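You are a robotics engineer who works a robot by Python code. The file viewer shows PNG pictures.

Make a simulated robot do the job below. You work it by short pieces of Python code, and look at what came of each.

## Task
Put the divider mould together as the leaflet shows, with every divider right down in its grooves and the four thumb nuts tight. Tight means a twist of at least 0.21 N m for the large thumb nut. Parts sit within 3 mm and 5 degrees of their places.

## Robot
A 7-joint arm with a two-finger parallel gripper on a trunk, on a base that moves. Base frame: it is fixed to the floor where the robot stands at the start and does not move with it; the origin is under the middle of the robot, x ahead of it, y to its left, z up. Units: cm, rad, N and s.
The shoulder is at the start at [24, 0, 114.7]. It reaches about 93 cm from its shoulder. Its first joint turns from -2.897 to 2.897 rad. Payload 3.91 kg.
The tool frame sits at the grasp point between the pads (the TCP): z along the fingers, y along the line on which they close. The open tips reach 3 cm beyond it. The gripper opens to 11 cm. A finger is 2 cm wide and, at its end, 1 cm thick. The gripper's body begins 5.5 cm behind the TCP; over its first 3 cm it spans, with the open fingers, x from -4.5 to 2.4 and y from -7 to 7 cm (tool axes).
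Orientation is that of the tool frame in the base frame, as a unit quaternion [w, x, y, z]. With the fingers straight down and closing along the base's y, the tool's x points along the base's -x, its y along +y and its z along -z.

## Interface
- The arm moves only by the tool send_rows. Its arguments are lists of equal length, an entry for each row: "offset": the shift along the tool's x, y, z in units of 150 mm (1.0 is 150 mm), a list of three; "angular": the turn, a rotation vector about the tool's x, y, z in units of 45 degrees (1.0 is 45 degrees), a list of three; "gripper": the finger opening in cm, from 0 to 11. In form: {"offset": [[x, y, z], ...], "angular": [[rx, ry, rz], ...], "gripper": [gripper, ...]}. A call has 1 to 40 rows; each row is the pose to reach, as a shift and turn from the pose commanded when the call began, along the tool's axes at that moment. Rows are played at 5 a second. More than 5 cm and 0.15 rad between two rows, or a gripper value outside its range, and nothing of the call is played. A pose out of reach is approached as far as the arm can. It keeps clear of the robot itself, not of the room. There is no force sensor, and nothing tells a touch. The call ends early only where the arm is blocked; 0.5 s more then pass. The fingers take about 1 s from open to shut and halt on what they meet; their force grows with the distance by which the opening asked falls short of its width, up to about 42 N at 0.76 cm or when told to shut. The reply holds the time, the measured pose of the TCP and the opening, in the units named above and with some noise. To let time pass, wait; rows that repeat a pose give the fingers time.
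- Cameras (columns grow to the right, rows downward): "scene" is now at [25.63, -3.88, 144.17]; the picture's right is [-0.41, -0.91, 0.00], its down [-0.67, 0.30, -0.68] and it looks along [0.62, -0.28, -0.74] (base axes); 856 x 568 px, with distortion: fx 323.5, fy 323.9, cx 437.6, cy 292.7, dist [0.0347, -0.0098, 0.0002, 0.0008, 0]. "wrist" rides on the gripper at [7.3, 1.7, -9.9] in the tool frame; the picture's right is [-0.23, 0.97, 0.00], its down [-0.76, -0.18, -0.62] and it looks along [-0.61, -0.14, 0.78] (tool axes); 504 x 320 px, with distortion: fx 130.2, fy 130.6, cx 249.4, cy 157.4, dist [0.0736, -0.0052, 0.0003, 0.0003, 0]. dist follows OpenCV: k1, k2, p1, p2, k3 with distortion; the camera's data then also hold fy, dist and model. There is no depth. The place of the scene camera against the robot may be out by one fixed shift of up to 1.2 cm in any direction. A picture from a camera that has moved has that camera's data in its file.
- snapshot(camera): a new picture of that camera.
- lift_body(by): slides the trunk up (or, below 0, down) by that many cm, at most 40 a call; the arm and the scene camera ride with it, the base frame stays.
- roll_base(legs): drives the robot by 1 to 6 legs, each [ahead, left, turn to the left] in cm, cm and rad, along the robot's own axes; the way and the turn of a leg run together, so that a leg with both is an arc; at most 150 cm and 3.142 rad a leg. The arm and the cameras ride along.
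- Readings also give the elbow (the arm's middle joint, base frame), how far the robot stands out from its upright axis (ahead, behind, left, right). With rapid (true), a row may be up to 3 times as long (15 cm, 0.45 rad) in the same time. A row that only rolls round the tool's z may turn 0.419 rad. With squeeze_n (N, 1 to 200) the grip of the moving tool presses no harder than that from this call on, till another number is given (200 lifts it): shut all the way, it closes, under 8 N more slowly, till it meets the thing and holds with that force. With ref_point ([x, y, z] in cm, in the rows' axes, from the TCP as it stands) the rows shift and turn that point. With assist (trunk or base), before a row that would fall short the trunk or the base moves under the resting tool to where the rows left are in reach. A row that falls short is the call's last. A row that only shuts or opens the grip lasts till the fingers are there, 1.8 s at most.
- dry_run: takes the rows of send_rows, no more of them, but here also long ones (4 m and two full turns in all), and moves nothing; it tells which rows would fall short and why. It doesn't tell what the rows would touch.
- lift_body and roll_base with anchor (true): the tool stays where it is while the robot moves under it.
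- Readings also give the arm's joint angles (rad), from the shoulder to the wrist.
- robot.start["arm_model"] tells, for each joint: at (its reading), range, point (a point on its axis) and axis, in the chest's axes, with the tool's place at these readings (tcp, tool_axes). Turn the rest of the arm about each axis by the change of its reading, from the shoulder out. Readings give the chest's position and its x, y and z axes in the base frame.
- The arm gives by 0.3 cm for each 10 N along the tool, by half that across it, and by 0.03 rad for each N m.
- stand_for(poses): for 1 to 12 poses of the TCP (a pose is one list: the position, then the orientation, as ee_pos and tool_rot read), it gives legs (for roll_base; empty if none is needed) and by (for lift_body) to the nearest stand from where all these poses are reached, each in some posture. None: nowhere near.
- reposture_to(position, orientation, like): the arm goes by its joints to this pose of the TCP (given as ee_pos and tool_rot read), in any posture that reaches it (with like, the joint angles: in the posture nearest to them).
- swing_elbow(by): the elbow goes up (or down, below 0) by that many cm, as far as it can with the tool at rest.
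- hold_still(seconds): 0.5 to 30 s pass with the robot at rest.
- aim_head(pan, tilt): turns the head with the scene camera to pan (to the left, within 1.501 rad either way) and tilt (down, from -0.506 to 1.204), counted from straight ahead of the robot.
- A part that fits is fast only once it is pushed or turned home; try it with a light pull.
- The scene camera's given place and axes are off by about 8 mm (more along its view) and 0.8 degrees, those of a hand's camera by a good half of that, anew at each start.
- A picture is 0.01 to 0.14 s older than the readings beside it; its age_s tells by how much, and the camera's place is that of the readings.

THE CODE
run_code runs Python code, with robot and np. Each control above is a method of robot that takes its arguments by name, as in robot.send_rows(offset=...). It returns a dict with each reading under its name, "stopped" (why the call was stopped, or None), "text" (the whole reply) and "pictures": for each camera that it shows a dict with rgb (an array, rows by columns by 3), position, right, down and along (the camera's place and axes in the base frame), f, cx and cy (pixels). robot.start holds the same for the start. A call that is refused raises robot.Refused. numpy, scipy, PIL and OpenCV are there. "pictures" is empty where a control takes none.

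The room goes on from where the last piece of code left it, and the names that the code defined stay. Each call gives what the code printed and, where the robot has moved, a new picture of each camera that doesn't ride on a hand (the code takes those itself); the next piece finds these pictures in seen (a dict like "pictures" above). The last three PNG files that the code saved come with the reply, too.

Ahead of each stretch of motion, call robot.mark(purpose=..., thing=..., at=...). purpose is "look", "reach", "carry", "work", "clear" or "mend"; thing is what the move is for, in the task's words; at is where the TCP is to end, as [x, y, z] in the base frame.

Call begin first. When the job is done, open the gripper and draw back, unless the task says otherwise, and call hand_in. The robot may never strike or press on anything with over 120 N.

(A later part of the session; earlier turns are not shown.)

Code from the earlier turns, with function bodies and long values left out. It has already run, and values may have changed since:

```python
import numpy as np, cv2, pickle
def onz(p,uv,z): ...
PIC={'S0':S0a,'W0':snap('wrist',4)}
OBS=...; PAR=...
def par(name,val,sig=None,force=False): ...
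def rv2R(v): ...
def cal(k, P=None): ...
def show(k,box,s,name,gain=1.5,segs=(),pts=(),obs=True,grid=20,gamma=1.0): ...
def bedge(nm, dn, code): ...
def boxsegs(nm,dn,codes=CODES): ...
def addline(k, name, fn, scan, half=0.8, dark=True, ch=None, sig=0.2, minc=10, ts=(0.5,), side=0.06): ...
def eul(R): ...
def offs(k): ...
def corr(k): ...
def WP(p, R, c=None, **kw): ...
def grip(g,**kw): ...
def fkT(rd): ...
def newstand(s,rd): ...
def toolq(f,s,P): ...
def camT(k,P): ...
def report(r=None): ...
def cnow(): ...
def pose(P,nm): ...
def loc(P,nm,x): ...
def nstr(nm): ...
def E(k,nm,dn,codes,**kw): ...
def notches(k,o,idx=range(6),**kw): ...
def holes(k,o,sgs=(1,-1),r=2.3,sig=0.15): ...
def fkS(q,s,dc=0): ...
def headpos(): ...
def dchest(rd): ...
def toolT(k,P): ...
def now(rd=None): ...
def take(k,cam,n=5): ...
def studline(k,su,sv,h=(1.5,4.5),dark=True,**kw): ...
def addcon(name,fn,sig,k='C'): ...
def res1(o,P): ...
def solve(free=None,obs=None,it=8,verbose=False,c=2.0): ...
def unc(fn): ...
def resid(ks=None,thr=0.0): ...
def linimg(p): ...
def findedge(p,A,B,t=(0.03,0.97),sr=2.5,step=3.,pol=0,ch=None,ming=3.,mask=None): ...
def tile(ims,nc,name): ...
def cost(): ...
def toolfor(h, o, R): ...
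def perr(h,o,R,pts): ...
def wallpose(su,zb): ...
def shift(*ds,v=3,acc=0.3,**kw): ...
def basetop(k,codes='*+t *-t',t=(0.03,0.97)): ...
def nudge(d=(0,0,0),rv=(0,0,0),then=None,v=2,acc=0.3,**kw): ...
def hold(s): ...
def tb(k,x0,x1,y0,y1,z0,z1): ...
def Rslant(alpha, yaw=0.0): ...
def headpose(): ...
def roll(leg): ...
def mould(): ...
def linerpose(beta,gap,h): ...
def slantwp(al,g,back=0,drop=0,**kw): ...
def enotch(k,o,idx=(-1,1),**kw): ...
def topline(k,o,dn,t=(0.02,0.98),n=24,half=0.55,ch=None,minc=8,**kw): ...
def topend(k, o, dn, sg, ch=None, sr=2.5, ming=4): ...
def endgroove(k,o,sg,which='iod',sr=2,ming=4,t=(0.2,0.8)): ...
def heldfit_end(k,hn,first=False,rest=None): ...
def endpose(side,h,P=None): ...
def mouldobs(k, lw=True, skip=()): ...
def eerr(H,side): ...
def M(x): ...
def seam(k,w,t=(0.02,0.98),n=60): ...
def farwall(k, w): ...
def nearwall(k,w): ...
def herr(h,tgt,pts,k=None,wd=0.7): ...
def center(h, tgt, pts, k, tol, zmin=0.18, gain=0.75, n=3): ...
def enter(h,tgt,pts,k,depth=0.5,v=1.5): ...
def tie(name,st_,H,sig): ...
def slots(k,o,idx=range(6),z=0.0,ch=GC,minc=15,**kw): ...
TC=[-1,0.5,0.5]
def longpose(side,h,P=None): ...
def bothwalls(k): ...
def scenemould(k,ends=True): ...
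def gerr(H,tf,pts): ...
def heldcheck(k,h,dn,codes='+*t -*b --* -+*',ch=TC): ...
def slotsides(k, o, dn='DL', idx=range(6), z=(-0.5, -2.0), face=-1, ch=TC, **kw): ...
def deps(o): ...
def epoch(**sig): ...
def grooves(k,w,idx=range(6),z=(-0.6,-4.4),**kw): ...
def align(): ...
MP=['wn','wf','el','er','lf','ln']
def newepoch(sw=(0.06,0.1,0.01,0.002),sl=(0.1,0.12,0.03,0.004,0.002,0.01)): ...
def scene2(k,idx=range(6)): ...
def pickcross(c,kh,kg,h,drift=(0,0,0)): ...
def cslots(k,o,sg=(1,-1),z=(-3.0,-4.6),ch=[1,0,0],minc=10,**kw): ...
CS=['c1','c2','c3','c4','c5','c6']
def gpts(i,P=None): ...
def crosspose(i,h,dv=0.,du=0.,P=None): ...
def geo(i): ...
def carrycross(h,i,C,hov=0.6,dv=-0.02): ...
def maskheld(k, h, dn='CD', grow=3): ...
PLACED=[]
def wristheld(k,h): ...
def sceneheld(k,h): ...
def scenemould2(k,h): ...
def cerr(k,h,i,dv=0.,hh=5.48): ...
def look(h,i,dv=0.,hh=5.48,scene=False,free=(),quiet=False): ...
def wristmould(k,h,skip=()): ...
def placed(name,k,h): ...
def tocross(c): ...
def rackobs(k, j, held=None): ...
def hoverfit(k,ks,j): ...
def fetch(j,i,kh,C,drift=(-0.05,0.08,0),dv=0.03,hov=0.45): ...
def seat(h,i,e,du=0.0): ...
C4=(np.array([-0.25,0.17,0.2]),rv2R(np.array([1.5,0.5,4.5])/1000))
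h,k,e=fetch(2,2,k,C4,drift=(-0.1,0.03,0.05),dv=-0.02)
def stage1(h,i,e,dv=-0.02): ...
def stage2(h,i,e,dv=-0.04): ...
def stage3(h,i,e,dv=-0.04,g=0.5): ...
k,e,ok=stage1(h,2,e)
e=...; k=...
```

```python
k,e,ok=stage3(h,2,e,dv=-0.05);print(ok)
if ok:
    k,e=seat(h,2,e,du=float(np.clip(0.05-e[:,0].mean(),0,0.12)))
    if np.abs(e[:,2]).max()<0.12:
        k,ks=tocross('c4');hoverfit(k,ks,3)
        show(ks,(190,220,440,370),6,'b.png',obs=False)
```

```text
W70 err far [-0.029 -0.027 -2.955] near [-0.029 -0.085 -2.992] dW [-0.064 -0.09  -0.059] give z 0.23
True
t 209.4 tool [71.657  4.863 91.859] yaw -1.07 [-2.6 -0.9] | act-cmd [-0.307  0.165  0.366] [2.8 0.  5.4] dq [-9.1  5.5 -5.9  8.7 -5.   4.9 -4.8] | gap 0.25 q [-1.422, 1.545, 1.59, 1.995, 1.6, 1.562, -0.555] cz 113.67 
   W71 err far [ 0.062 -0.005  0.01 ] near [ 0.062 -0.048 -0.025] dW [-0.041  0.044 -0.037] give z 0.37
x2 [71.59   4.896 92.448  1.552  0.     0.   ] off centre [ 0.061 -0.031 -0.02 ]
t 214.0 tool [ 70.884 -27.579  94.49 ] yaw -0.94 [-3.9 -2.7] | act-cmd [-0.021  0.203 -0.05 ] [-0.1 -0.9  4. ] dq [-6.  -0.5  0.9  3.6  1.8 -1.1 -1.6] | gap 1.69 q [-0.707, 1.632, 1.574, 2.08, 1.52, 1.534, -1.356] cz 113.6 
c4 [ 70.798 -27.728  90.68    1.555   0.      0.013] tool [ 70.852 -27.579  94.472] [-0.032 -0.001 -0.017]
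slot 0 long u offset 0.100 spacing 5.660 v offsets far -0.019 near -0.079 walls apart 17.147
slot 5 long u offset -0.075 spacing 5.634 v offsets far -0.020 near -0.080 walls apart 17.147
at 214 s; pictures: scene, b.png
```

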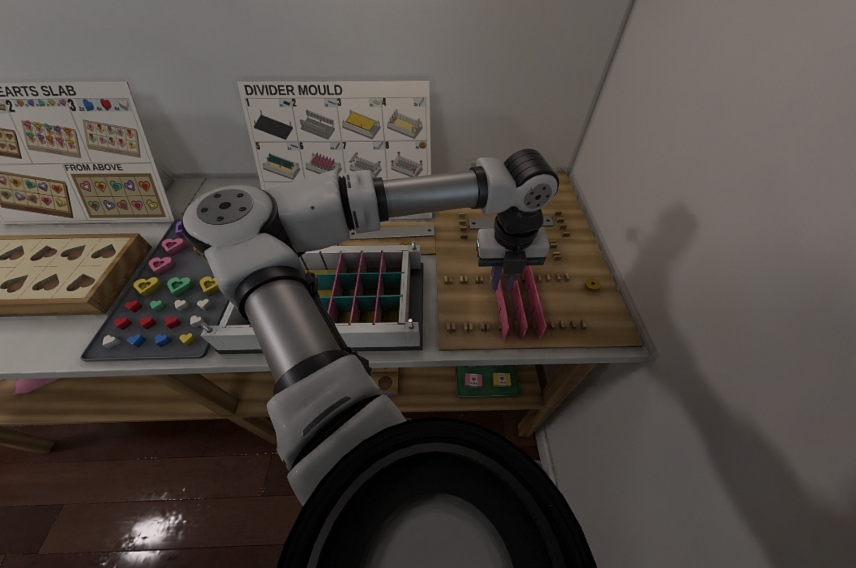

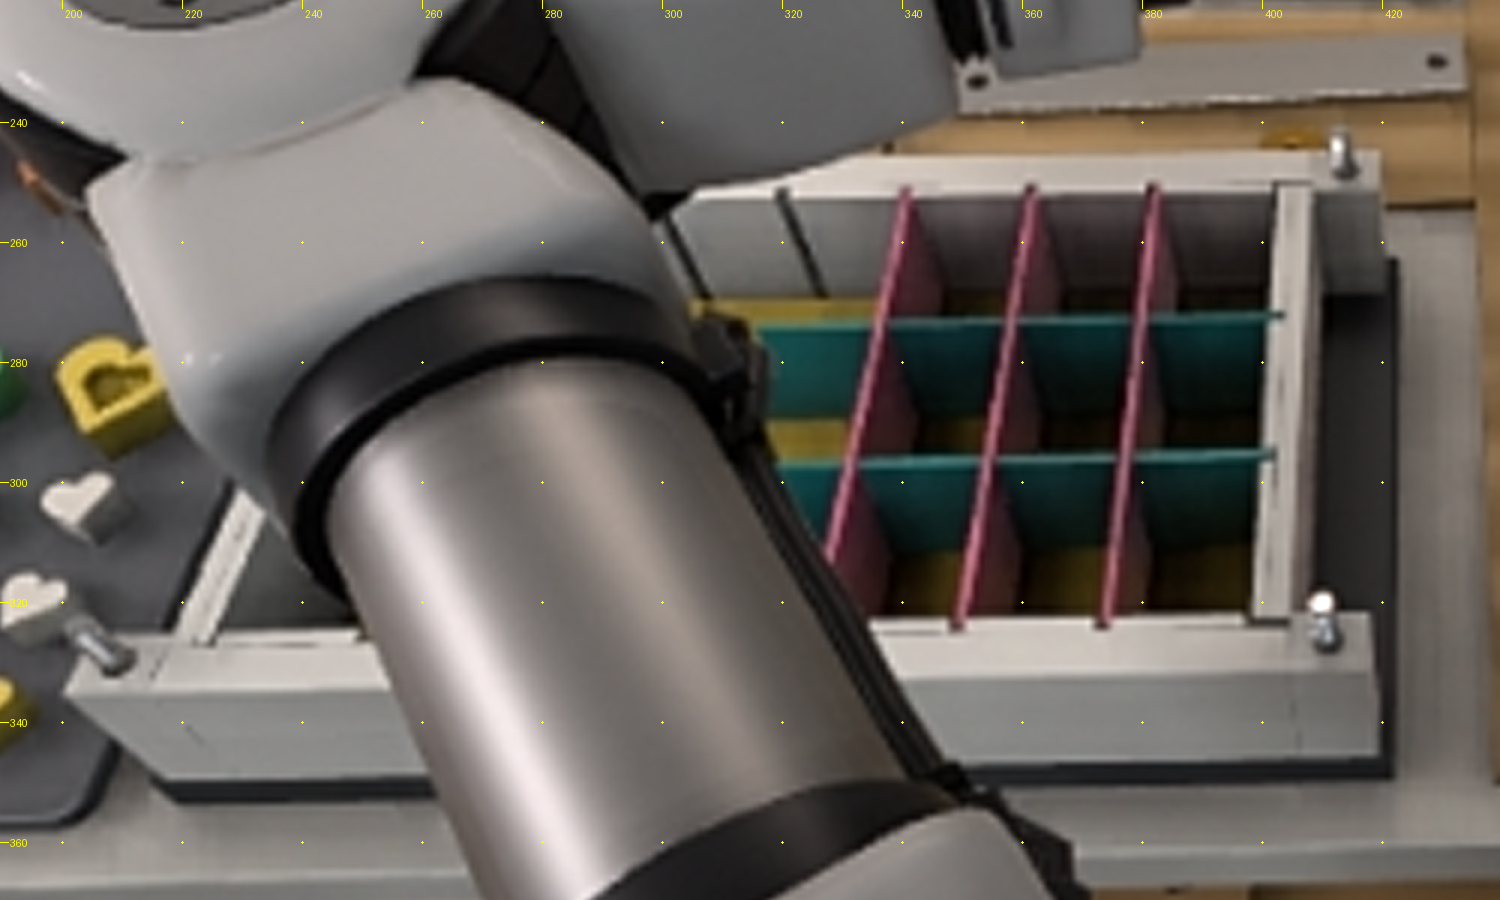

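```python
def hoverfit(k,ks,j):
    newepoch(sw=(0.03,0.05,0.01,0.0015),sl=(0.08,0.06,0.02,0.003,0.002,0.006));OBS[:]=[]
    for c in CS[j:]: PAR[c][4:]=0;PAR[c][2]=90.65;par(c,PAR[c].copy(),[0.04,0.05,0.01,0.003,0.0005,0.0005],force=True)
    for it in range(2):
        rackobs(k,j);scenemould2(ks,None)
        solve(free=MP+CS[j:]+['d'+k,'d'+ks])
    resid([k,ks],thr=0.3);print(CS[j],PAR[CS[j]].round(3),'tool',toolT(k,PAR)[0].round(3),PAR['d'+k][:3].round(3));geo(0);geo(5)
hoverfit(k,ks,3)
C4=(np.array([-0.22,0.19,0.2]),rv2R(np.array([2,0,6])/1000))
h,k,e=fetch(3,3,k,C4,drift=(-0.08,0.08,0.05),dv=-0.02)
```

```text
c4 [ 70.8   -27.727  90.65    1.554  -0.      0.   ] tool [ 70.865 -27.581  94.475] [-0.019 -0.002 -0.015]
slot 0 long u offset 0.100 spacing 5.660 v offsets far -0.020 near -0.080 walls apart 17.153
slot 5 long u offset -0.079 spacing 5.626 v offsets far -0.021 near -0.081 walls apart 17.153
t 216.0 tool [ 71.054 -27.873  90.09 ] yaw -1.00 [ 0.  -1.9] | act-cmd [ 0.134  0.135 -0.045] [ 3.8 -0.1  3. ] dq [-0.2  1.   1.7 -3.8  0.4  1.7  1. ] | gap 0.23 q [-0.689, 1.583, 1.665, 2.066, 1.606, 1.482, -1.361] cz 113.6 
hc4 [-0.008  0.228  0.653  0.     0.001 -0.004]
t 220.3 tool [71.799  9.232 97.208] yaw -0.98 [-2.  -0.6] | act-cmd [-0.261  0.226  0.124] [ 4.1 -0.1 10.1] dq [-8.2  2.7 -1.5  5.4  0.1  2.  -7.3] | gap 0.22 q [-1.463, 1.58, 1.464, 1.915, 1.524, 1.667, -0.438] cz 113.25 
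W74 lf+*b[0.36] ln+*b[0.51]
S74 hc4-+*[-1.24]
hc4 [-0.018  0.223  0.634 -0.    -0.002 -0.003]
err far [-0.066  0.035  0.416] near [-0.066 -0.034  0.377]
slot 3 long u offset 0.011 spacing 5.665 v offsets far 0.001 near -0.040 walls apart 17.138
at 220 s; pictures: scene
```

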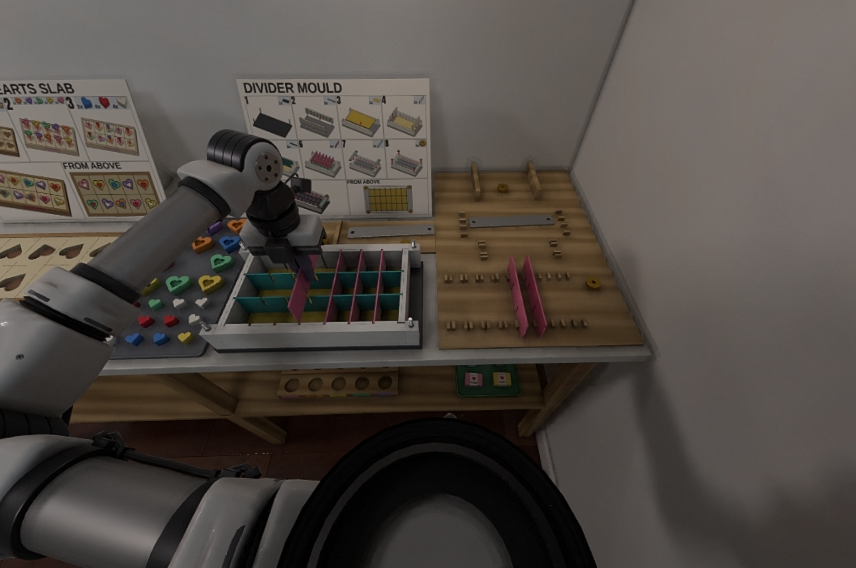

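```python
def stage1(h,i,e,dv=-0.015):
    m=e.mean(0);a=dv-m[1]
    shift([-m[0]*0.7+0.02,a*0.7,-(m[2]+0.2)],[0,a*0.3,-0.1],v=1.3,quiet=True)
    k,e=look(h,i);return k,e,e[:,2].max()<-0.13
k,e,ok=stage1(h,3,e)
if ok: k,e=stage2(h,3,e,dv=-0.03);report()
```

```text
W75 err far [-0.064 -0.044 -0.297] near [-0.064 -0.076 -0.317] dW [-0.005  0.001  0.029] give z 0.13
   W76 err far [ 0.013 -0.015 -2.392] near [ 0.013 -0.067 -2.424] dW [-0.029 -0.045 -0.048] give z 0.15
t 223.3 tool [71.886  9.226 94.492] yaw -1.04 [-2.9 -0.2] | act-cmd [-0.294  0.214  0.148] [3.1 0.3 9.1] dq [-8.9  2.6 -1.9  6.3 -1.   2.6 -6.5] | gap 0.22 q [-1.463, 1.539, 1.501, 1.918, 1.574, 1.646, -0.436] cz 113.05
at 223 s; pictures: scene
```

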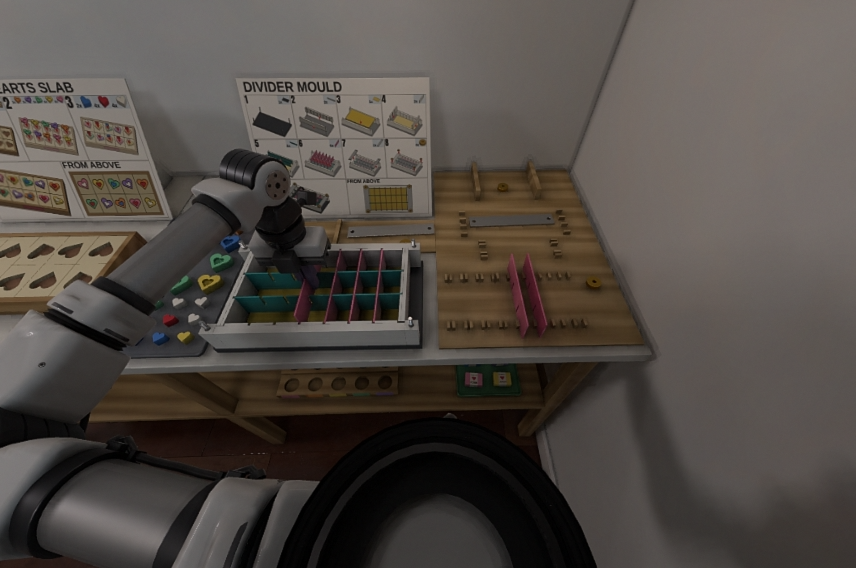

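```python
k,e,ok=stage3(h,3,e,dv=-0.04);print(ok)
if ok:
    k,e=seat(h,3,e,du=float(np.clip(0.0-e[:,0].mean(),-0.05,0.1)))
    if np.abs(e[:,2]).max()<0.12:
        k,ks=tocross('c5');hoverfit(k,ks,4)
        show(k,(0,0,504,220),3,'a.png')
```

```text
W77 err far [ 0.039 -0.037 -2.867] near [ 0.039 -0.079 -2.897] dW [-0.015 -0.068 -0.011] give z 0.18
True
t 225.7 tool [71.817  9.185 91.853] yaw -1.02 [-2.3  0.7] | act-cmd [-0.319  0.172  0.369] [3.7 1.3 9.5] dq [-8.4  5.8 -5.2  7.9 -4.7  6.  -8.8] | gap 0.22 q [-1.466, 1.51, 1.55, 1.92, 1.618, 1.611, -0.435] cz 113.07 
   W78 err far [-0.038 -0.032  0.02 ] near [-0.037 -0.076 -0.005] dW [-0.008 -0.019 -0.024] give z 0.37
x3 [71.585  9.152 92.463  1.552  0.     0.   ] off centre [-0.033 -0.062 -0.007]
t 230.4 tool [ 70.663 -31.011  94.579] yaw -1.02 [-2.  -0.3] | act-cmd [-0.211  0.19   0.039] [1.8 1.5 0. ] dq [-5.5  0.9 -0.7  7.8 -2.5  2.  -2.4] | gap 1.71 q [-0.611, 1.593, 1.546, 2.042, 1.539, 1.581, -1.414] cz 113.5 
S79 wf+*t[0.49]
c5 [ 70.758 -31.146  90.65    1.557   0.      0.   ] tool [ 70.642 -30.995  94.593] [-0.021  0.016  0.013]
slot 0 long u offset 0.122 spacing 5.703 v offsets far 0.008 near -0.029 walls apart 17.163
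slot 5 long u offset -0.046 spacing 5.663 v offsets far 0.007 near -0.030 walls apart 17.131
at 230 s; pictures: scene, a.png
```

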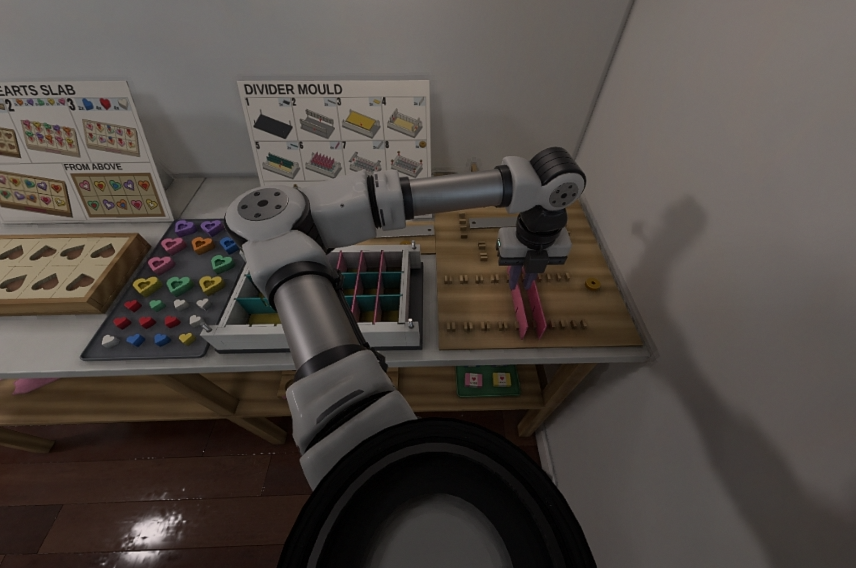

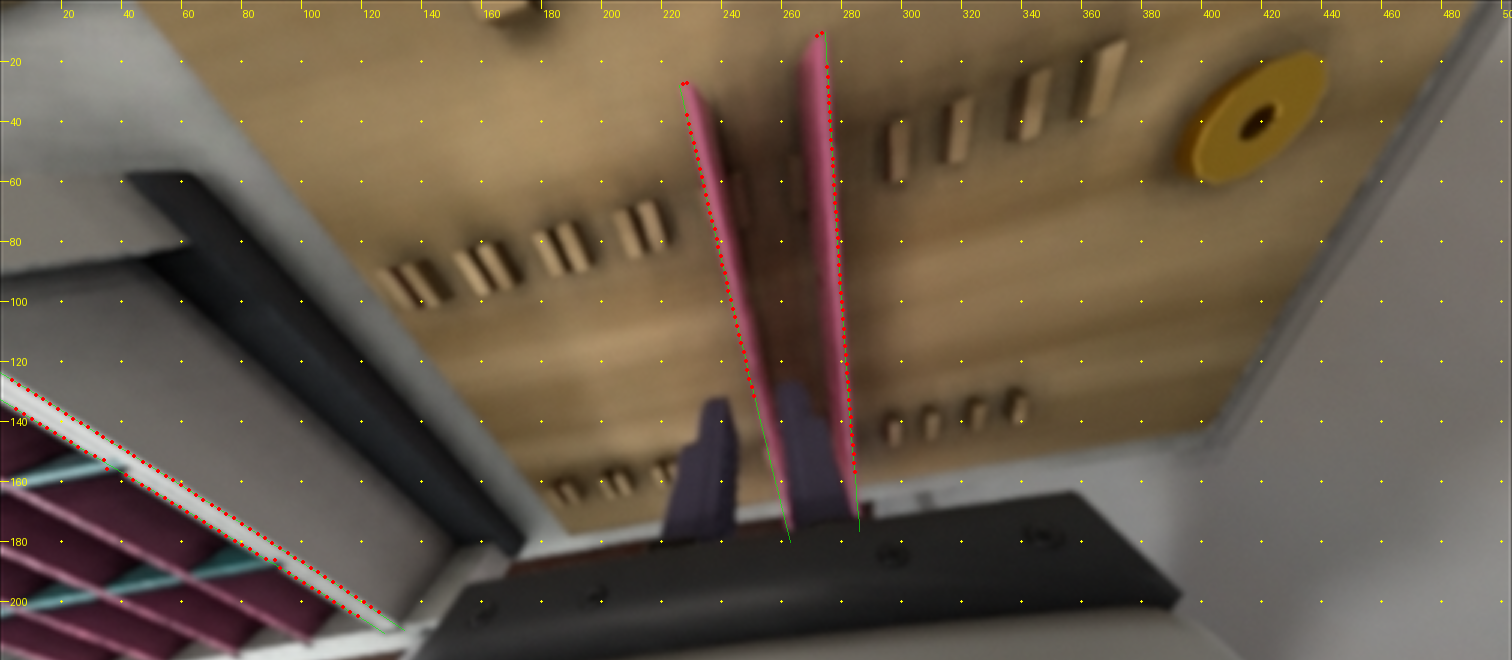

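```python
KNUT=[k]
C4=(np.array([-0.26,0.21,0.15]),rv2R(np.array([3,0,9])/1000))
h,k,e=fetch(4,4,k,C4,drift=(0.05,0.0,0.0),dv=-0.02)
show(k,(0,0,504,220),3,'a.png')
```

```text
t 232.6 tool [ 70.882 -31.181  90.268] yaw -0.53 [-2.6 -0. ] | act-cmd [-0.058  0.17   0.201] [1.2 1.8 8.7] dq [-4.3  2.6 -3.7  3.2 -5.4  3.7 -7.2] | gap 0.25 q [-0.604, 1.545, 1.632, 2.03, 1.62, 1.525, -1.419] cz 113.5 
hc5 [-0.014  0.15   0.394 -0.001  0.001 -0.004]
t 237.3 tool [71.876 13.519 97.635] yaw -1.46 [-2.  -0.9] | act-cmd [-0.233  0.249  0.243] [5.2 0.2 2.8] dq [-6.9  4.4 -2.9  3.3 -0.5  3.4  0.6] | gap 0.25 q [-1.494, 1.592, 1.452, 1.826, 1.518, 1.679, -0.311] cz 112.64 
W81 ln+*b[0.42]
S81 hc5++*[0.42] hc5-+*[-0.93]
hc5 [-0.015  0.145  0.398 -0.001  0.001 -0.005]
err far [ 0.012 -0.012  0.53 ] near [0.013 0.111 0.535]
slot 4 long u offset -0.008 spacing 5.668 v offsets far 0.003 near -0.046 walls apart 17.123
at 237 s; pictures: scene, a.png
```

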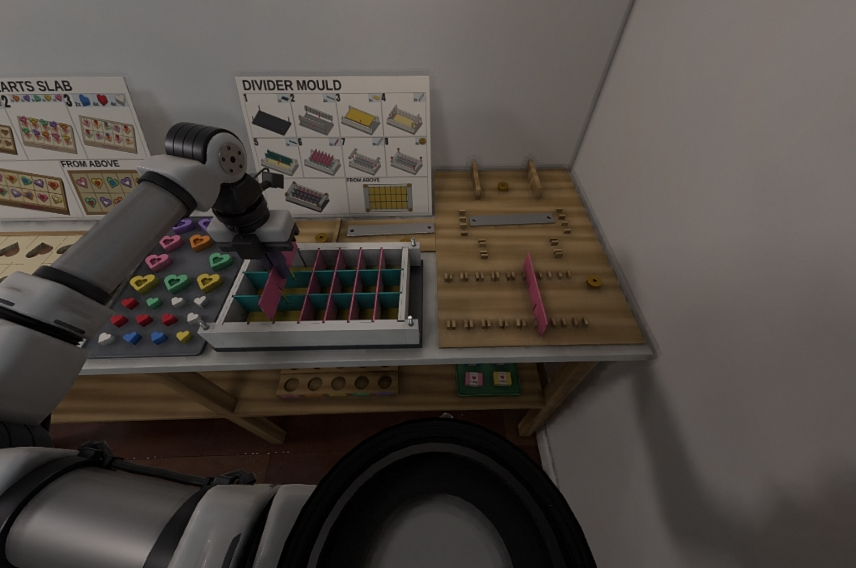

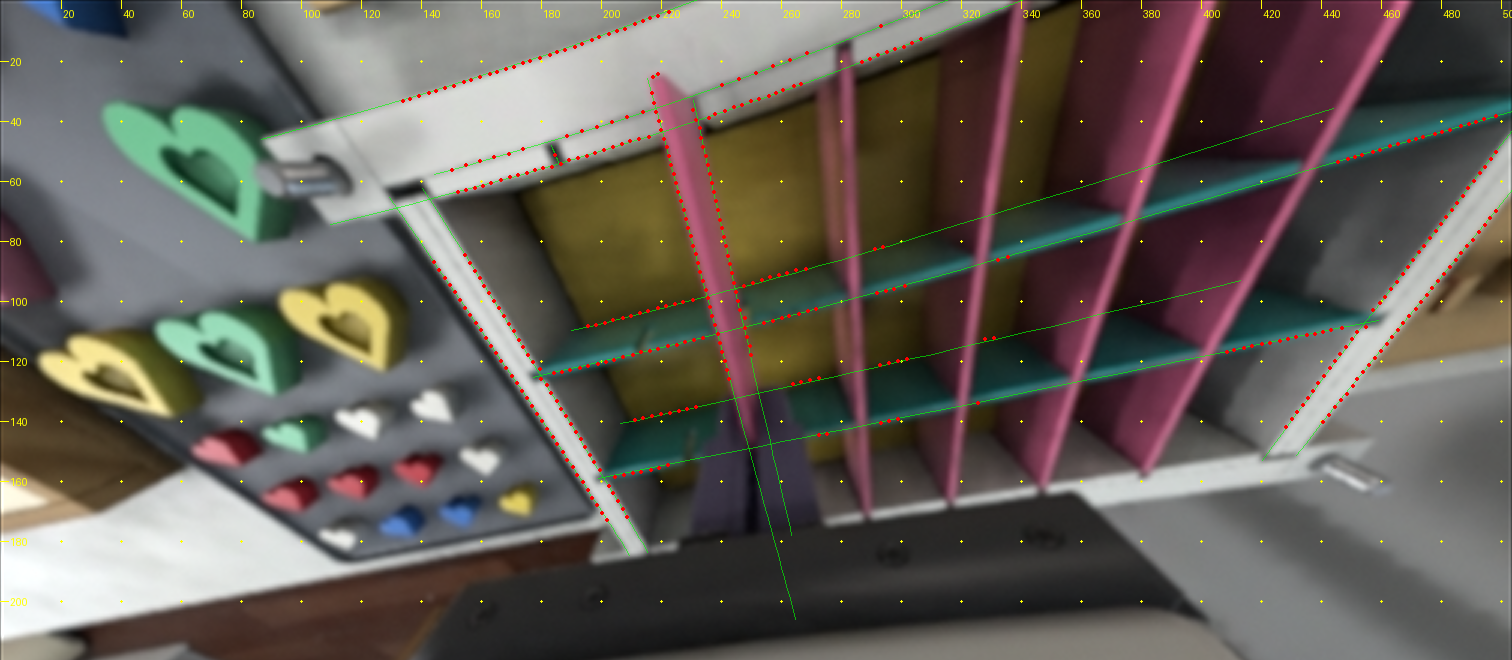

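```python
def stage1(h,i,e,dv=-0.015,rz=0.):
    m=e.mean(0);a=dv-m[1]
    nudge([-m[0]*0.7+0.02,a*0.7,-(m[2]+0.2)],[0,0,rz],then=[0,a*0.3,-0.1],v=1.3,quiet=True)
    k,e=look(h,i);return k,e,e[:,2].max()<-0.13
k,e,ok=stage1(h,4,e,rz=8);report()
if ok: k,e=stage2(h,4,e,dv=-0.025);report()
```

```text
W82 err far [-0.122 -0.068 -0.412] near [-0.122 -0.059 -0.363] dW [-0.015 -0.005 -0.018] give z 0.16
t 238.5 tool [71.756 13.42  96.719] yaw -1.19 [1.1 1.7] | act-cmd [-0.364  0.215  0.159] [ 8.4  2.9 -0.4] dq [-8.6  4.9 -0.5  8.2  1.3  4.4  1. ] | gap 0.25 q [-1.497, 1.583, 1.468, 1.836, 1.532, 1.669, -0.321] cz 112.64 
   W83 err far [ 0.109 -0.053 -2.262] near [ 0.109 -0.054 -2.238] dW [-0.015  0.02   0.097] give z 0.14
t 240.0 tool [71.981 13.397 94.741] yaw -1.09 [1.7 0.2] | act-cmd [-0.235  0.165  0.143] [8.9 1.4 1.2] dq [-5.5  4.8  0.   6.7  2.9  3.  -2.2] | gap 0.25 q [-1.494, 1.56, 1.501, 1.836, 1.564, 1.642, -0.323] cz 112.64
at 240 s; pictures: scene
```

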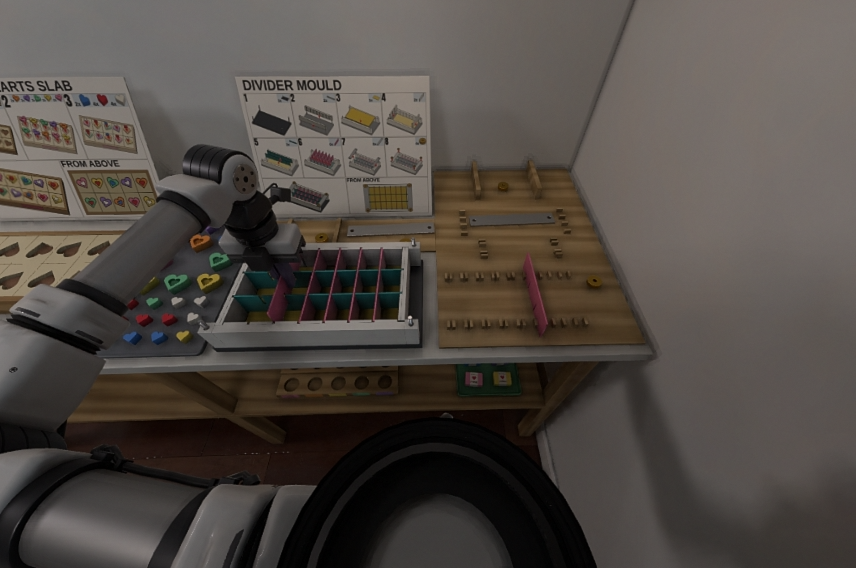

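```python
shift([-0.06,0.01,-0.17],v=1.0,quiet=True)
k,e=look(h,4)
ok=False
if abs(e[:,0].mean())<0.06:
    k,e,ok=stage3(h,4,e,dv=-0.035);print(ok)
if ok:
    k,e=seat(h,4,e,du=float(np.clip(0.02-e[:,0].mean(),-0.05,0.1)))
    if np.abs(e[:,2]).max()<0.12:
        k,ks=tocross('c6');hoverfit(k,ks,5);KNUT.append(k)
        show(k,(0,0,504,220),3,'a.png')
```

```text
W84 err far [ 0.034 -0.072 -2.456] near [ 0.034 -0.064 -2.428] dW [ 0.022 -0.012  0.014] give z 0.21
   W85 err far [-0.017 -0.068 -2.959] near [-0.017 -0.042 -2.938] dW [-0.066  0.023  0.029] give z 0.19
True
t 243.1 tool [71.882 13.46  92.066] yaw -1.09 [2.1 0.3] | act-cmd [-0.294  0.194  0.397] [9.4 1.4 1.2] dq [-7.   8.1 -3.7  8.4 -0.7  6.1 -2.5] | gap 0.25 q [-1.499, 1.529, 1.546, 1.84, 1.606, 1.607, -0.321] cz 112.64 
   W86 err far [ 0.012 -0.084  0.09 ] near [ 0.012 -0.084  0.114] dW [-0.013 -0.074  0.095] give z 0.40
x4 [71.724 13.373 92.558  1.551  0.     0.   ] off centre [ 0.012 -0.119  0.089]
t 248.2 tool [ 70.798 -34.398  94.504] yaw -0.59 [-1.2  3. ] | act-cmd [-0.005  0.194 -0.036] [2.6 4.8 6.9] dq [-3.4 -0.4  0.8 -0.6 -3.9  2.6 -2.8] | gap 1.72 q [-0.515, 1.616, 1.562, 1.984, 1.522, 1.56, -1.459] cz 113.43 
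c6 [ 70.716 -34.517  90.65    1.558   0.     -0.   ] tool [ 70.779 -34.429  94.525] [-0.019 -0.031  0.021]
slot 0 long u offset 0.095 spacing 5.657 v offsets far 0.002 near -0.046 walls apart 17.178
slot 5 long u offset -0.047 spacing 5.635 v offsets far 0.002 near -0.046 walls apart 17.138
at 248 s; pictures: scene, a.png
```

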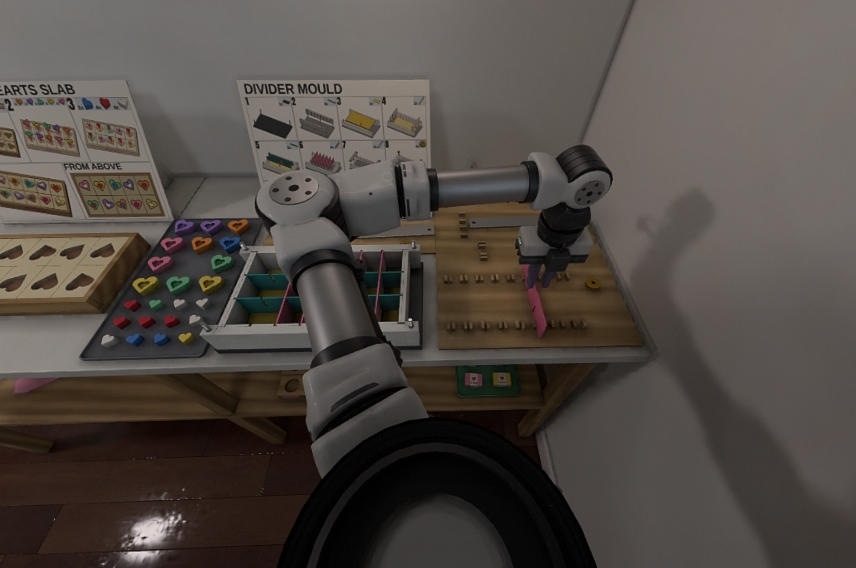

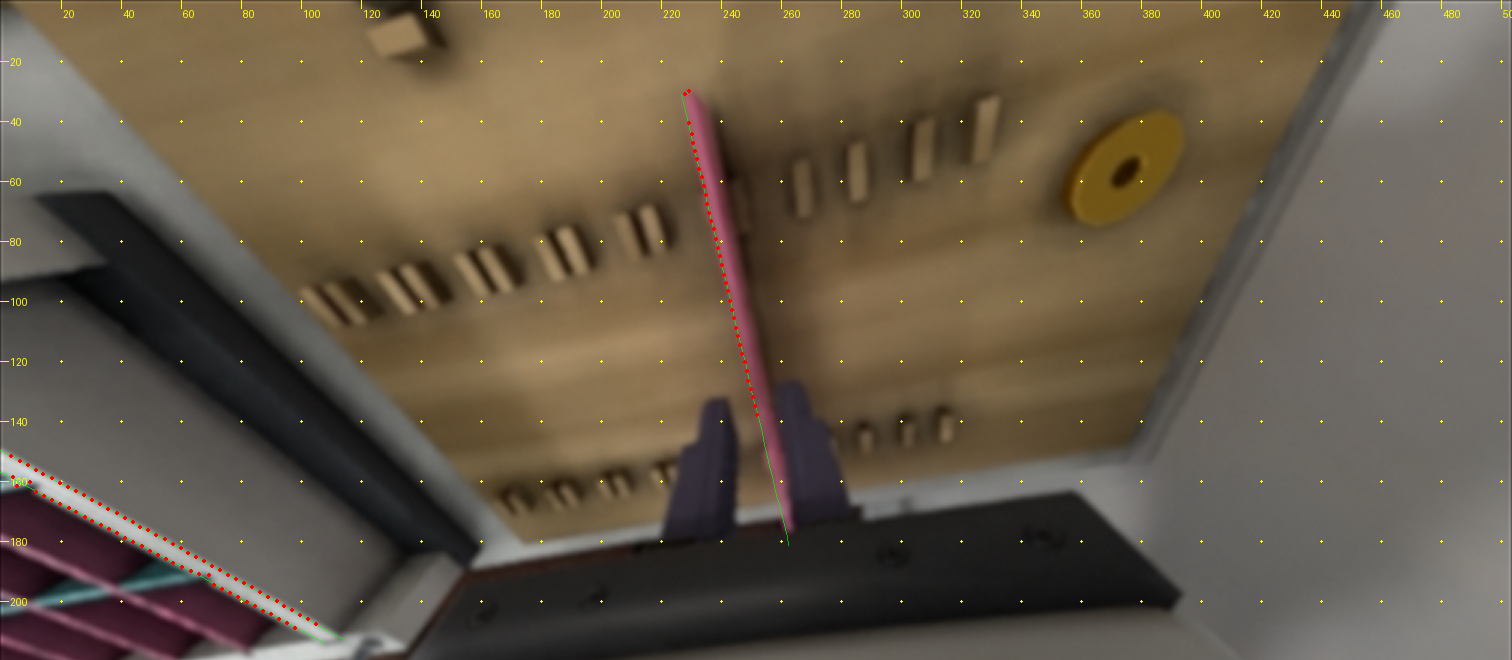

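```python
for kk in('W74','W81','W84','W86'):
    A,B=bedge('wf','LW','*+t')(PAR);uv=findedge(cal(kk),A,B,sr=2,ming=4,t=(0.02,0.3));uv2=findedge(cal(kk),A,B,sr=2,ming=4,t=(0.75,0.98))
    uv=np.r_[uv,uv2]
    if len(uv): print(kk,((onz(cal(kk),uv,92.465).reshape(-1,3)-PAR['wf'][:3])@pose(PAR,'wf')[1])[:,1].round(2),PAR['LW'][1]/2)
def wristmould(k,h,skip=()):
    m0=maskheld(k,h)
    r=notches(k,'wf',idx=[i for i in range(6) if i not in skip],minc=25);E(k,'wf','LW','-*t +*t',sr=1.8,ming=4,t=(0.12,0.88));seam(k,'wf')
    E(k,'wf','LW','*+t',sr=1.8,ming=4,t=(0.7,0.98),step=2)
    for n in('lf','ln'): E(k,n,'DL','-*t +*b',sr=2,ming=4,ch=TC,t=(0.03,0.97))
    for e in('el','er'): E(k,e,'ED','-*t +*t',sr=1.8,ming=4,t=(0.1,0.9))
    PIC[k]['mask']=m0
    for x in PLACED[-3:]: E(k,x,'CD','-*t',sr=2,ming=4,t=(0.06,0.9))
    return r
for x in PLACED:
    i=int(x[1]);o,R=crosspose(i,0.45,-0.04);par(x,np.r_[o,np.arctan2(R[1,0],R[0,0]),0,0],[0.06,0.04,0.05,0.004,0.0005,0.003],force=True)
MP0=list(MP);MP=MP0+PLACED[-3:]
C4=(np.array([-0.26,0.22,0.18]),rv2R(np.array([6,1,4])/1000))
h,k,e=fetch(5,5,k,C4,drift=(-0.02,0.03,0.03),dv=-0.02)
for x in PLACED[-3:]: print(x,PAR[x].round(3),(PAR[x][:3]-crosspose(int(x[1]),0.45)[0]).round(3))
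resid([k]);show(k,(0,0,504,220),3,'a.png')
```

```text
W74 [18.57 18.61 18.61 18.63 18.59 18.64 18.64] 18.59395194444985
W81 [18.57 18.59 18.59 18.62 18.51 18.58 18.59 18.62] 18.59395194444985
W84 [18.58 18.6  18.6  18.6  18.62 18.52 18.62 18.59 18.59 18.62] 18.59395194444985
W86 [18.61 18.64 18.62 18.61 18.63 18.44] 18.59395194444985
t 250.3 tool [ 70.612 -34.503  90.111] yaw -0.66 [-0.9  1.8] | act-cmd [-0.148  0.207  0.006] [2.9 3.6 5.7] dq [-4.5  0.6  0.3  4.7 -3.4  2.9 -5.7] | gap 0.22 q [-0.51, 1.567, 1.646, 1.986, 1.602, 1.503, -1.466] cz 113.43 
hc6 [-0.017 -0.076  0.563 -0.001  0.    -0.004]
t 255.4 tool [71.84  17.756 97.377] yaw -1.23 [-5.1  2.8] | act-cmd [-0.103  0.201  0.184] [5.3 3.8 1.6] dq [-1.   4.8 -0.6 -2.1 -0.3  4.7  1.4] | gap 0.22 q [-1.518, 1.597, 1.485, 1.733, 1.525, 1.653, -0.197] cz 113.58 
S89 hc6+*t[-0.37] hc6-+*[-1.]
hc6 [-0.02  -0.079  0.542 -0.001 -0.003 -0.005]
err far [0.062 0.01  0.446] near [0.062 0.025 0.449]
slot 5 long u offset -0.006 spacing 5.642 v offsets far 0.013 near -0.020 walls apart 17.129
x2 [71.587  4.899 92.439  1.552  0.     0.001] [-0.027 -0.018 -0.017]
x3 [71.643  9.162 92.462  1.551 -0.     0.   ] [-0.033 -0.041  0.006]
x4 [71.7   13.424 92.466  1.551 -0.     0.   ] [-0.039 -0.063  0.01 ]
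W89 wf-*t[0.1] wf+*t[-0.32] wfseam[0.17] wf*+t[-0.01] lf-*t[-0.13] lf+*b[0.22] ln-*t[-0.12] ln+*b[0.28] el-*t[-0.02] el+*t[0.07] er-*t[-0.16] er+*t[0.16] x2-*t[0.02] x3-*t[-0.02] x4-*t[-0.05] hc6+*t[0.02] hc6-*b[-0.08] hc6end-1[0.14]
at 255 s; pictures: scene, a.png
```

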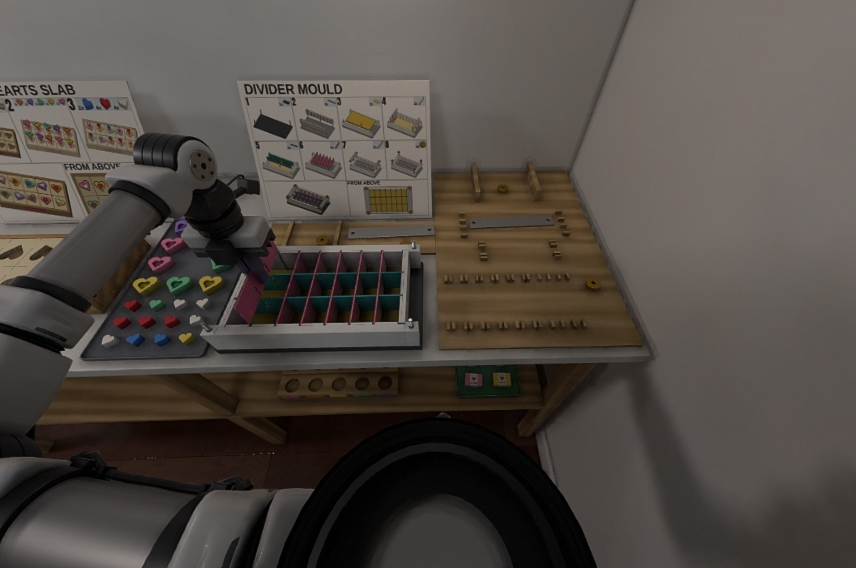

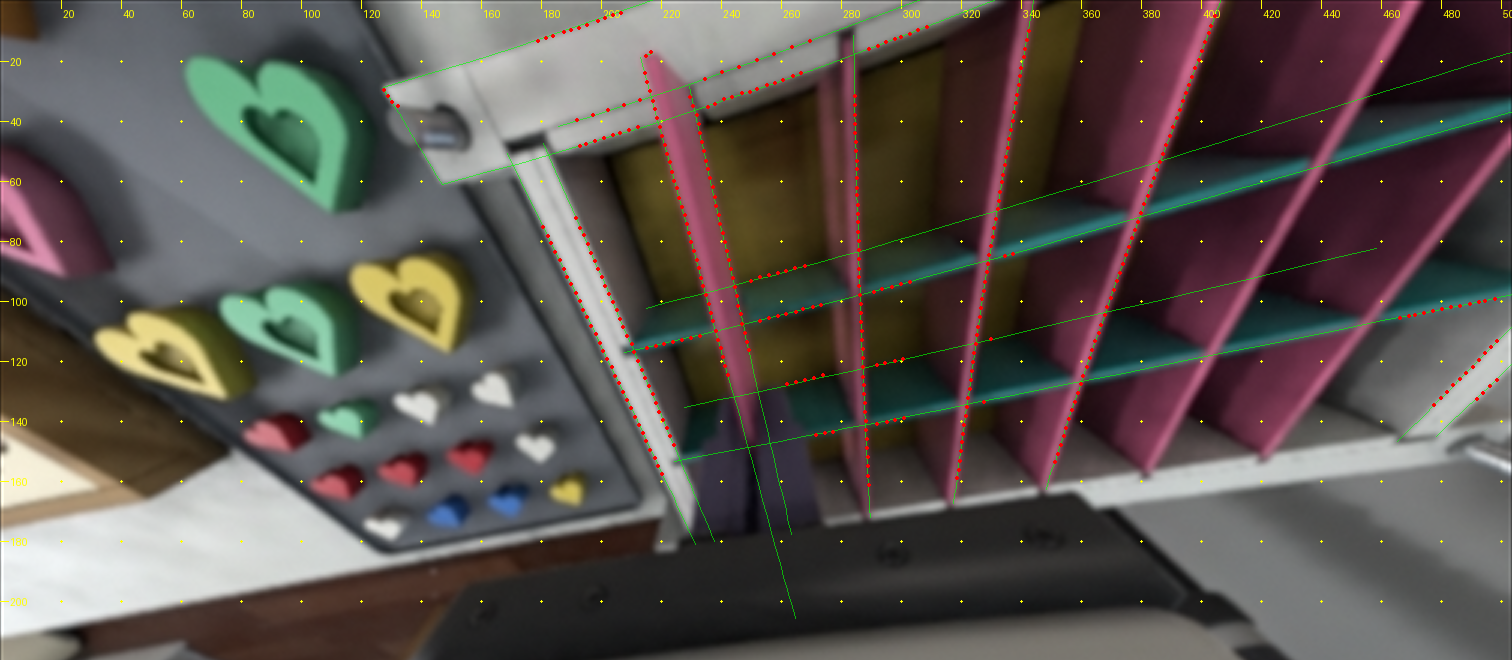

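```python
def stage2(h,i,e,dv=-0.04):
    m=e.mean(0);shift([-m[0]*0.5,(dv-m[1])*0.6,-(2.35+m[2])],v=2.8,quiet=True)
    return look(h,i)
e[:,0]-=0.05
k,e,ok=stage1(h,5,e,dv=-0.02);report()
if ok: k,e=stage2(h,5,e,dv=-0.015);report()
```

```text
W90 err far [-0.064 -0.061 -0.235] near [-0.064 -0.041 -0.205] dW [-0.012  0.025 -0.01 ] give z 0.29
t 256.7 tool [71.674 17.692 96.734] yaw -1.28 [0.2 4.1] | act-cmd [-0.28   0.175  0.289] [10.5  5.1  0.7] dq [-4.7  7.8 -0.9  5.7  0.9  6.6 -1.7] | gap 0.22 q [-1.522, 1.592, 1.497, 1.744, 1.536, 1.644, -0.202] cz 113.58 
   W91 err far [-0.055 -0.058 -2.464] near [-0.055 -0.057 -2.457] dW [-0.029 -0.009  0.022] give z 0.15
t 258.2 tool [71.695 17.74  94.462] yaw -1.22 [-4.7  3.2] | act-cmd [-0.292  0.202  0.147] [5.6 4.2 1.8] dq [-5.9  4.4 -0.   4.2  0.   4.6 -0. ] | gap 0.22 q [-1.524, 1.56, 1.52, 1.744, 1.567, 1.625, -0.199] cz 113.15
at 258 s; pictures: scene
```

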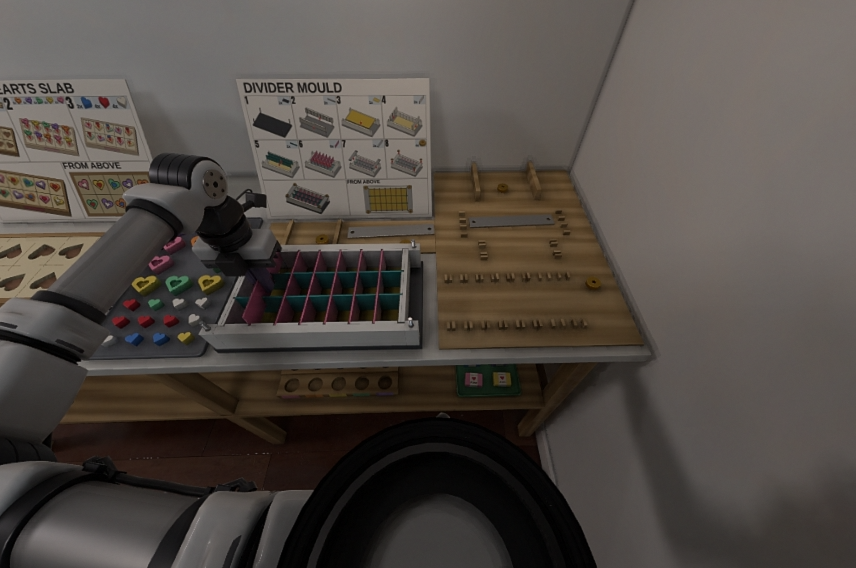

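```python
k,e,ok=stage3(h,5,e,dv=-0.02,g=0.7);print(ok)
if ok:
    k,e=seat(h,5,e,du=float(np.clip(0.02-e[:,0].mean(),-0.05,0.08)))
    show(k,(0,0,504,220),3,'a.png',obs=False)
    take('S94','scene',10);show('S94',(190,200,600,370),3.7,'b.png',obs=False)
```

```text
W92 err far [-0.053 -0.06  -3.071] near [-0.053 -0.064 -3.032] dW [-0.053 -0.032  0.032] give z 0.04
True
t 260.6 tool [71.841 17.783 91.958] yaw -1.19 [-3.4  1.5] | act-cmd [-0.257  0.208  0.281] [6.9 2.5 2.2] dq [-5.9  6.1 -1.8  5.1 -0.2  4.8 -1.4] | gap 0.22 q [-1.522, 1.531, 1.559, 1.74, 1.604, 1.59, -0.197] cz 113.16 
   W93 err far [ 0.098 -0.062  0.018] near [ 0.098 -0.046  0.018] dW [-0.025 -0.056 -0.026] give z 0.28
x5 [71.897 17.708 92.474  1.548  0.     0.   ] off centre [ 0.092 -0.062  0.005]
at 261 s; pictures: scene, a.png, b.png
```

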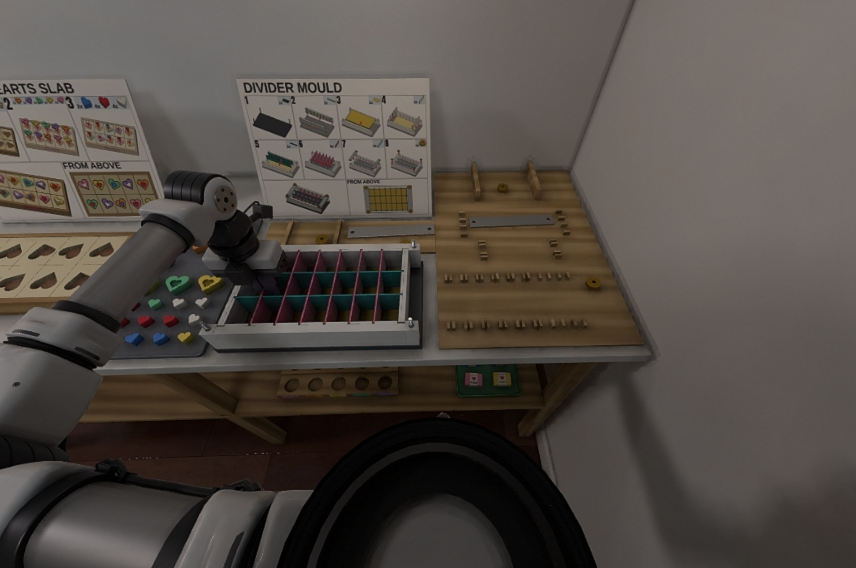

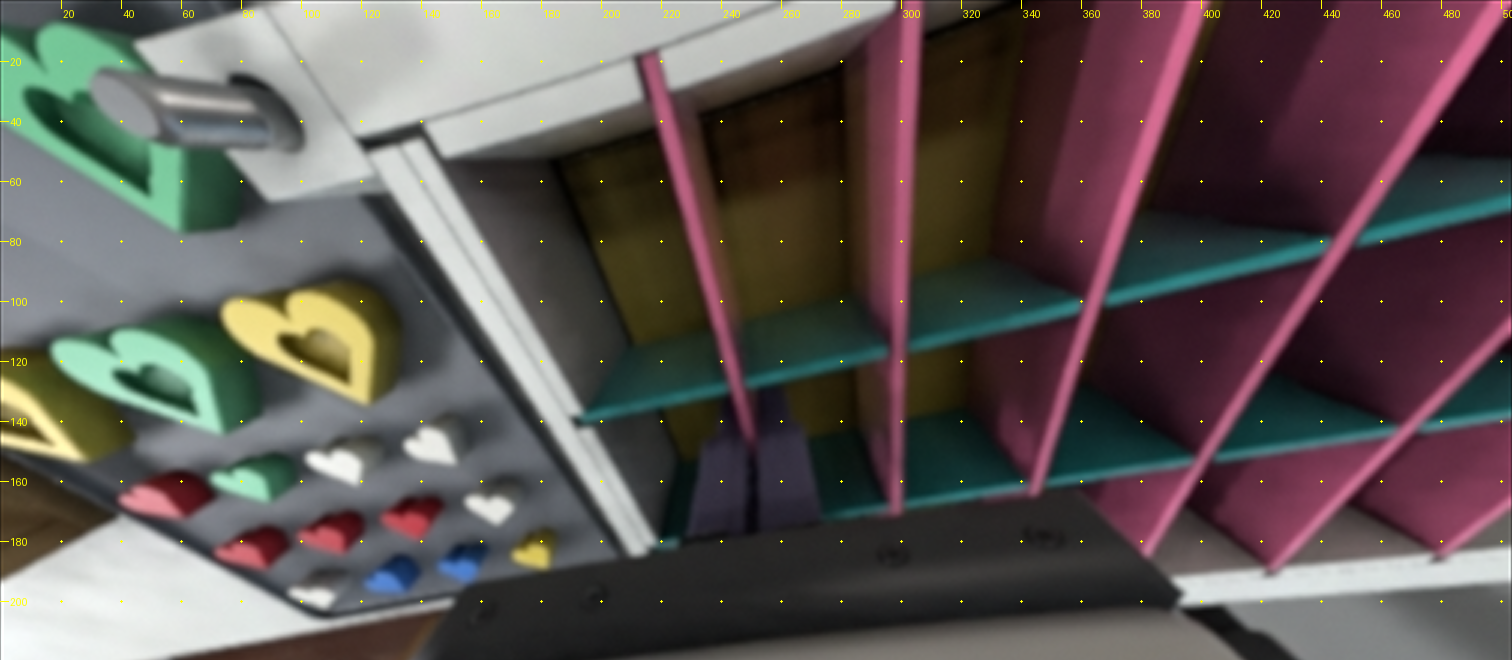

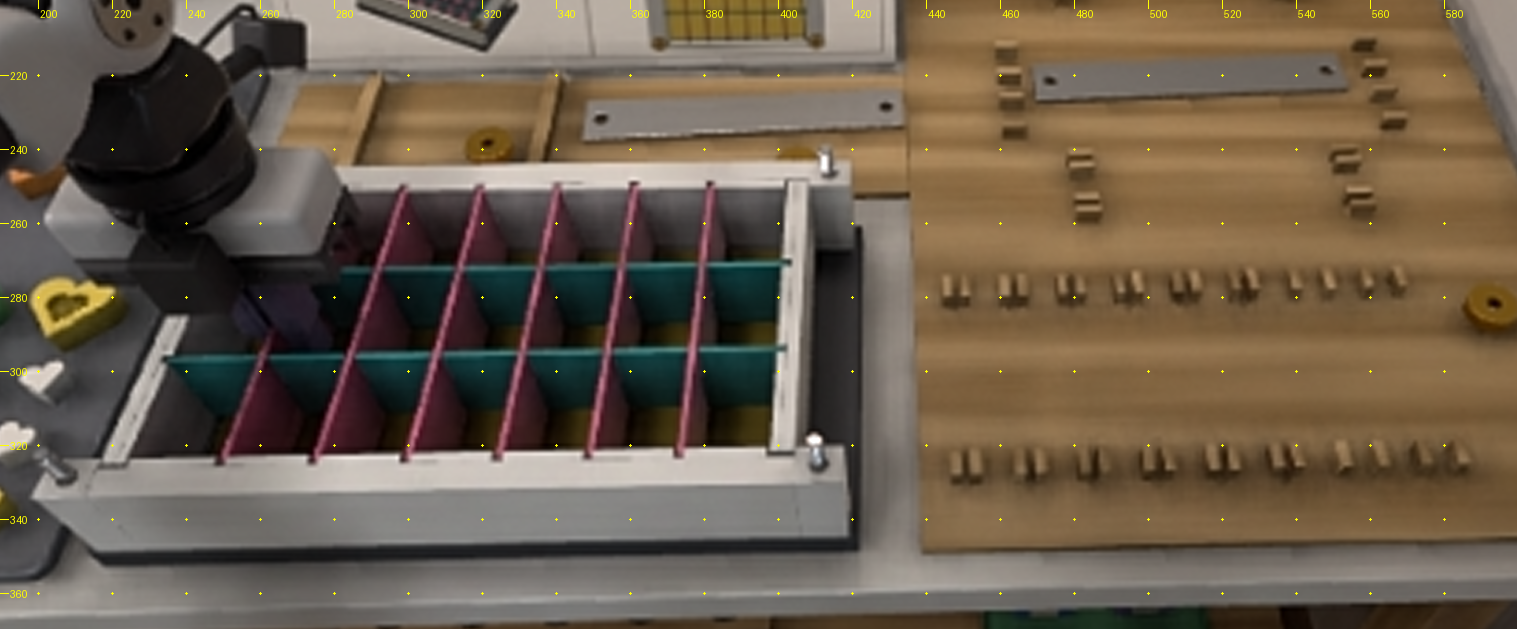

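```python
OBS[:]=[];MP=list(MP0)
par('BB',[3.6,21.6,0.45],[0.5,1,0.2],force=True);par('bh',[0,0,19.0],[0.5,0.5,0.2],force=True)
par('B1',[92.94,-4.41,86.1,0.025],[0.5,0.5,0.2,0.03],force=True);par('B2',[95.9,-34.7,86.1,0.04],[0.5,0.5,0.2,0.03],force=True)
ims=[show('W39',(70,0,250,200),4,None,segs=boxsegs('B2','BB'),obs=False),show('W38',(100,0,280,200),4,None,segs=boxsegs('B2','BB'),obs=False)]
tile(ims,2,'a.png')
ims=[show('S94',(335,210,445,250),7,None,segs=boxsegs('B1','BB'),obs=False),show('S94',(455,200,565,240),7,None,segs=boxsegs('B2','BB'),obs=False),
     show('W33',(0,0,190,150),4,None,segs=boxsegs('B1','BB'),obs=False),show('W40',(0,40,190,190),4,None,segs=boxsegs('B1','BB'),obs=False)]
tile(ims,2,'b.png')
show('S94',(240,70,435,225),7,'c.png',obs=False,grid=None)
```

```text
at 261 s; pictures: a.png, b.png, c.png
```

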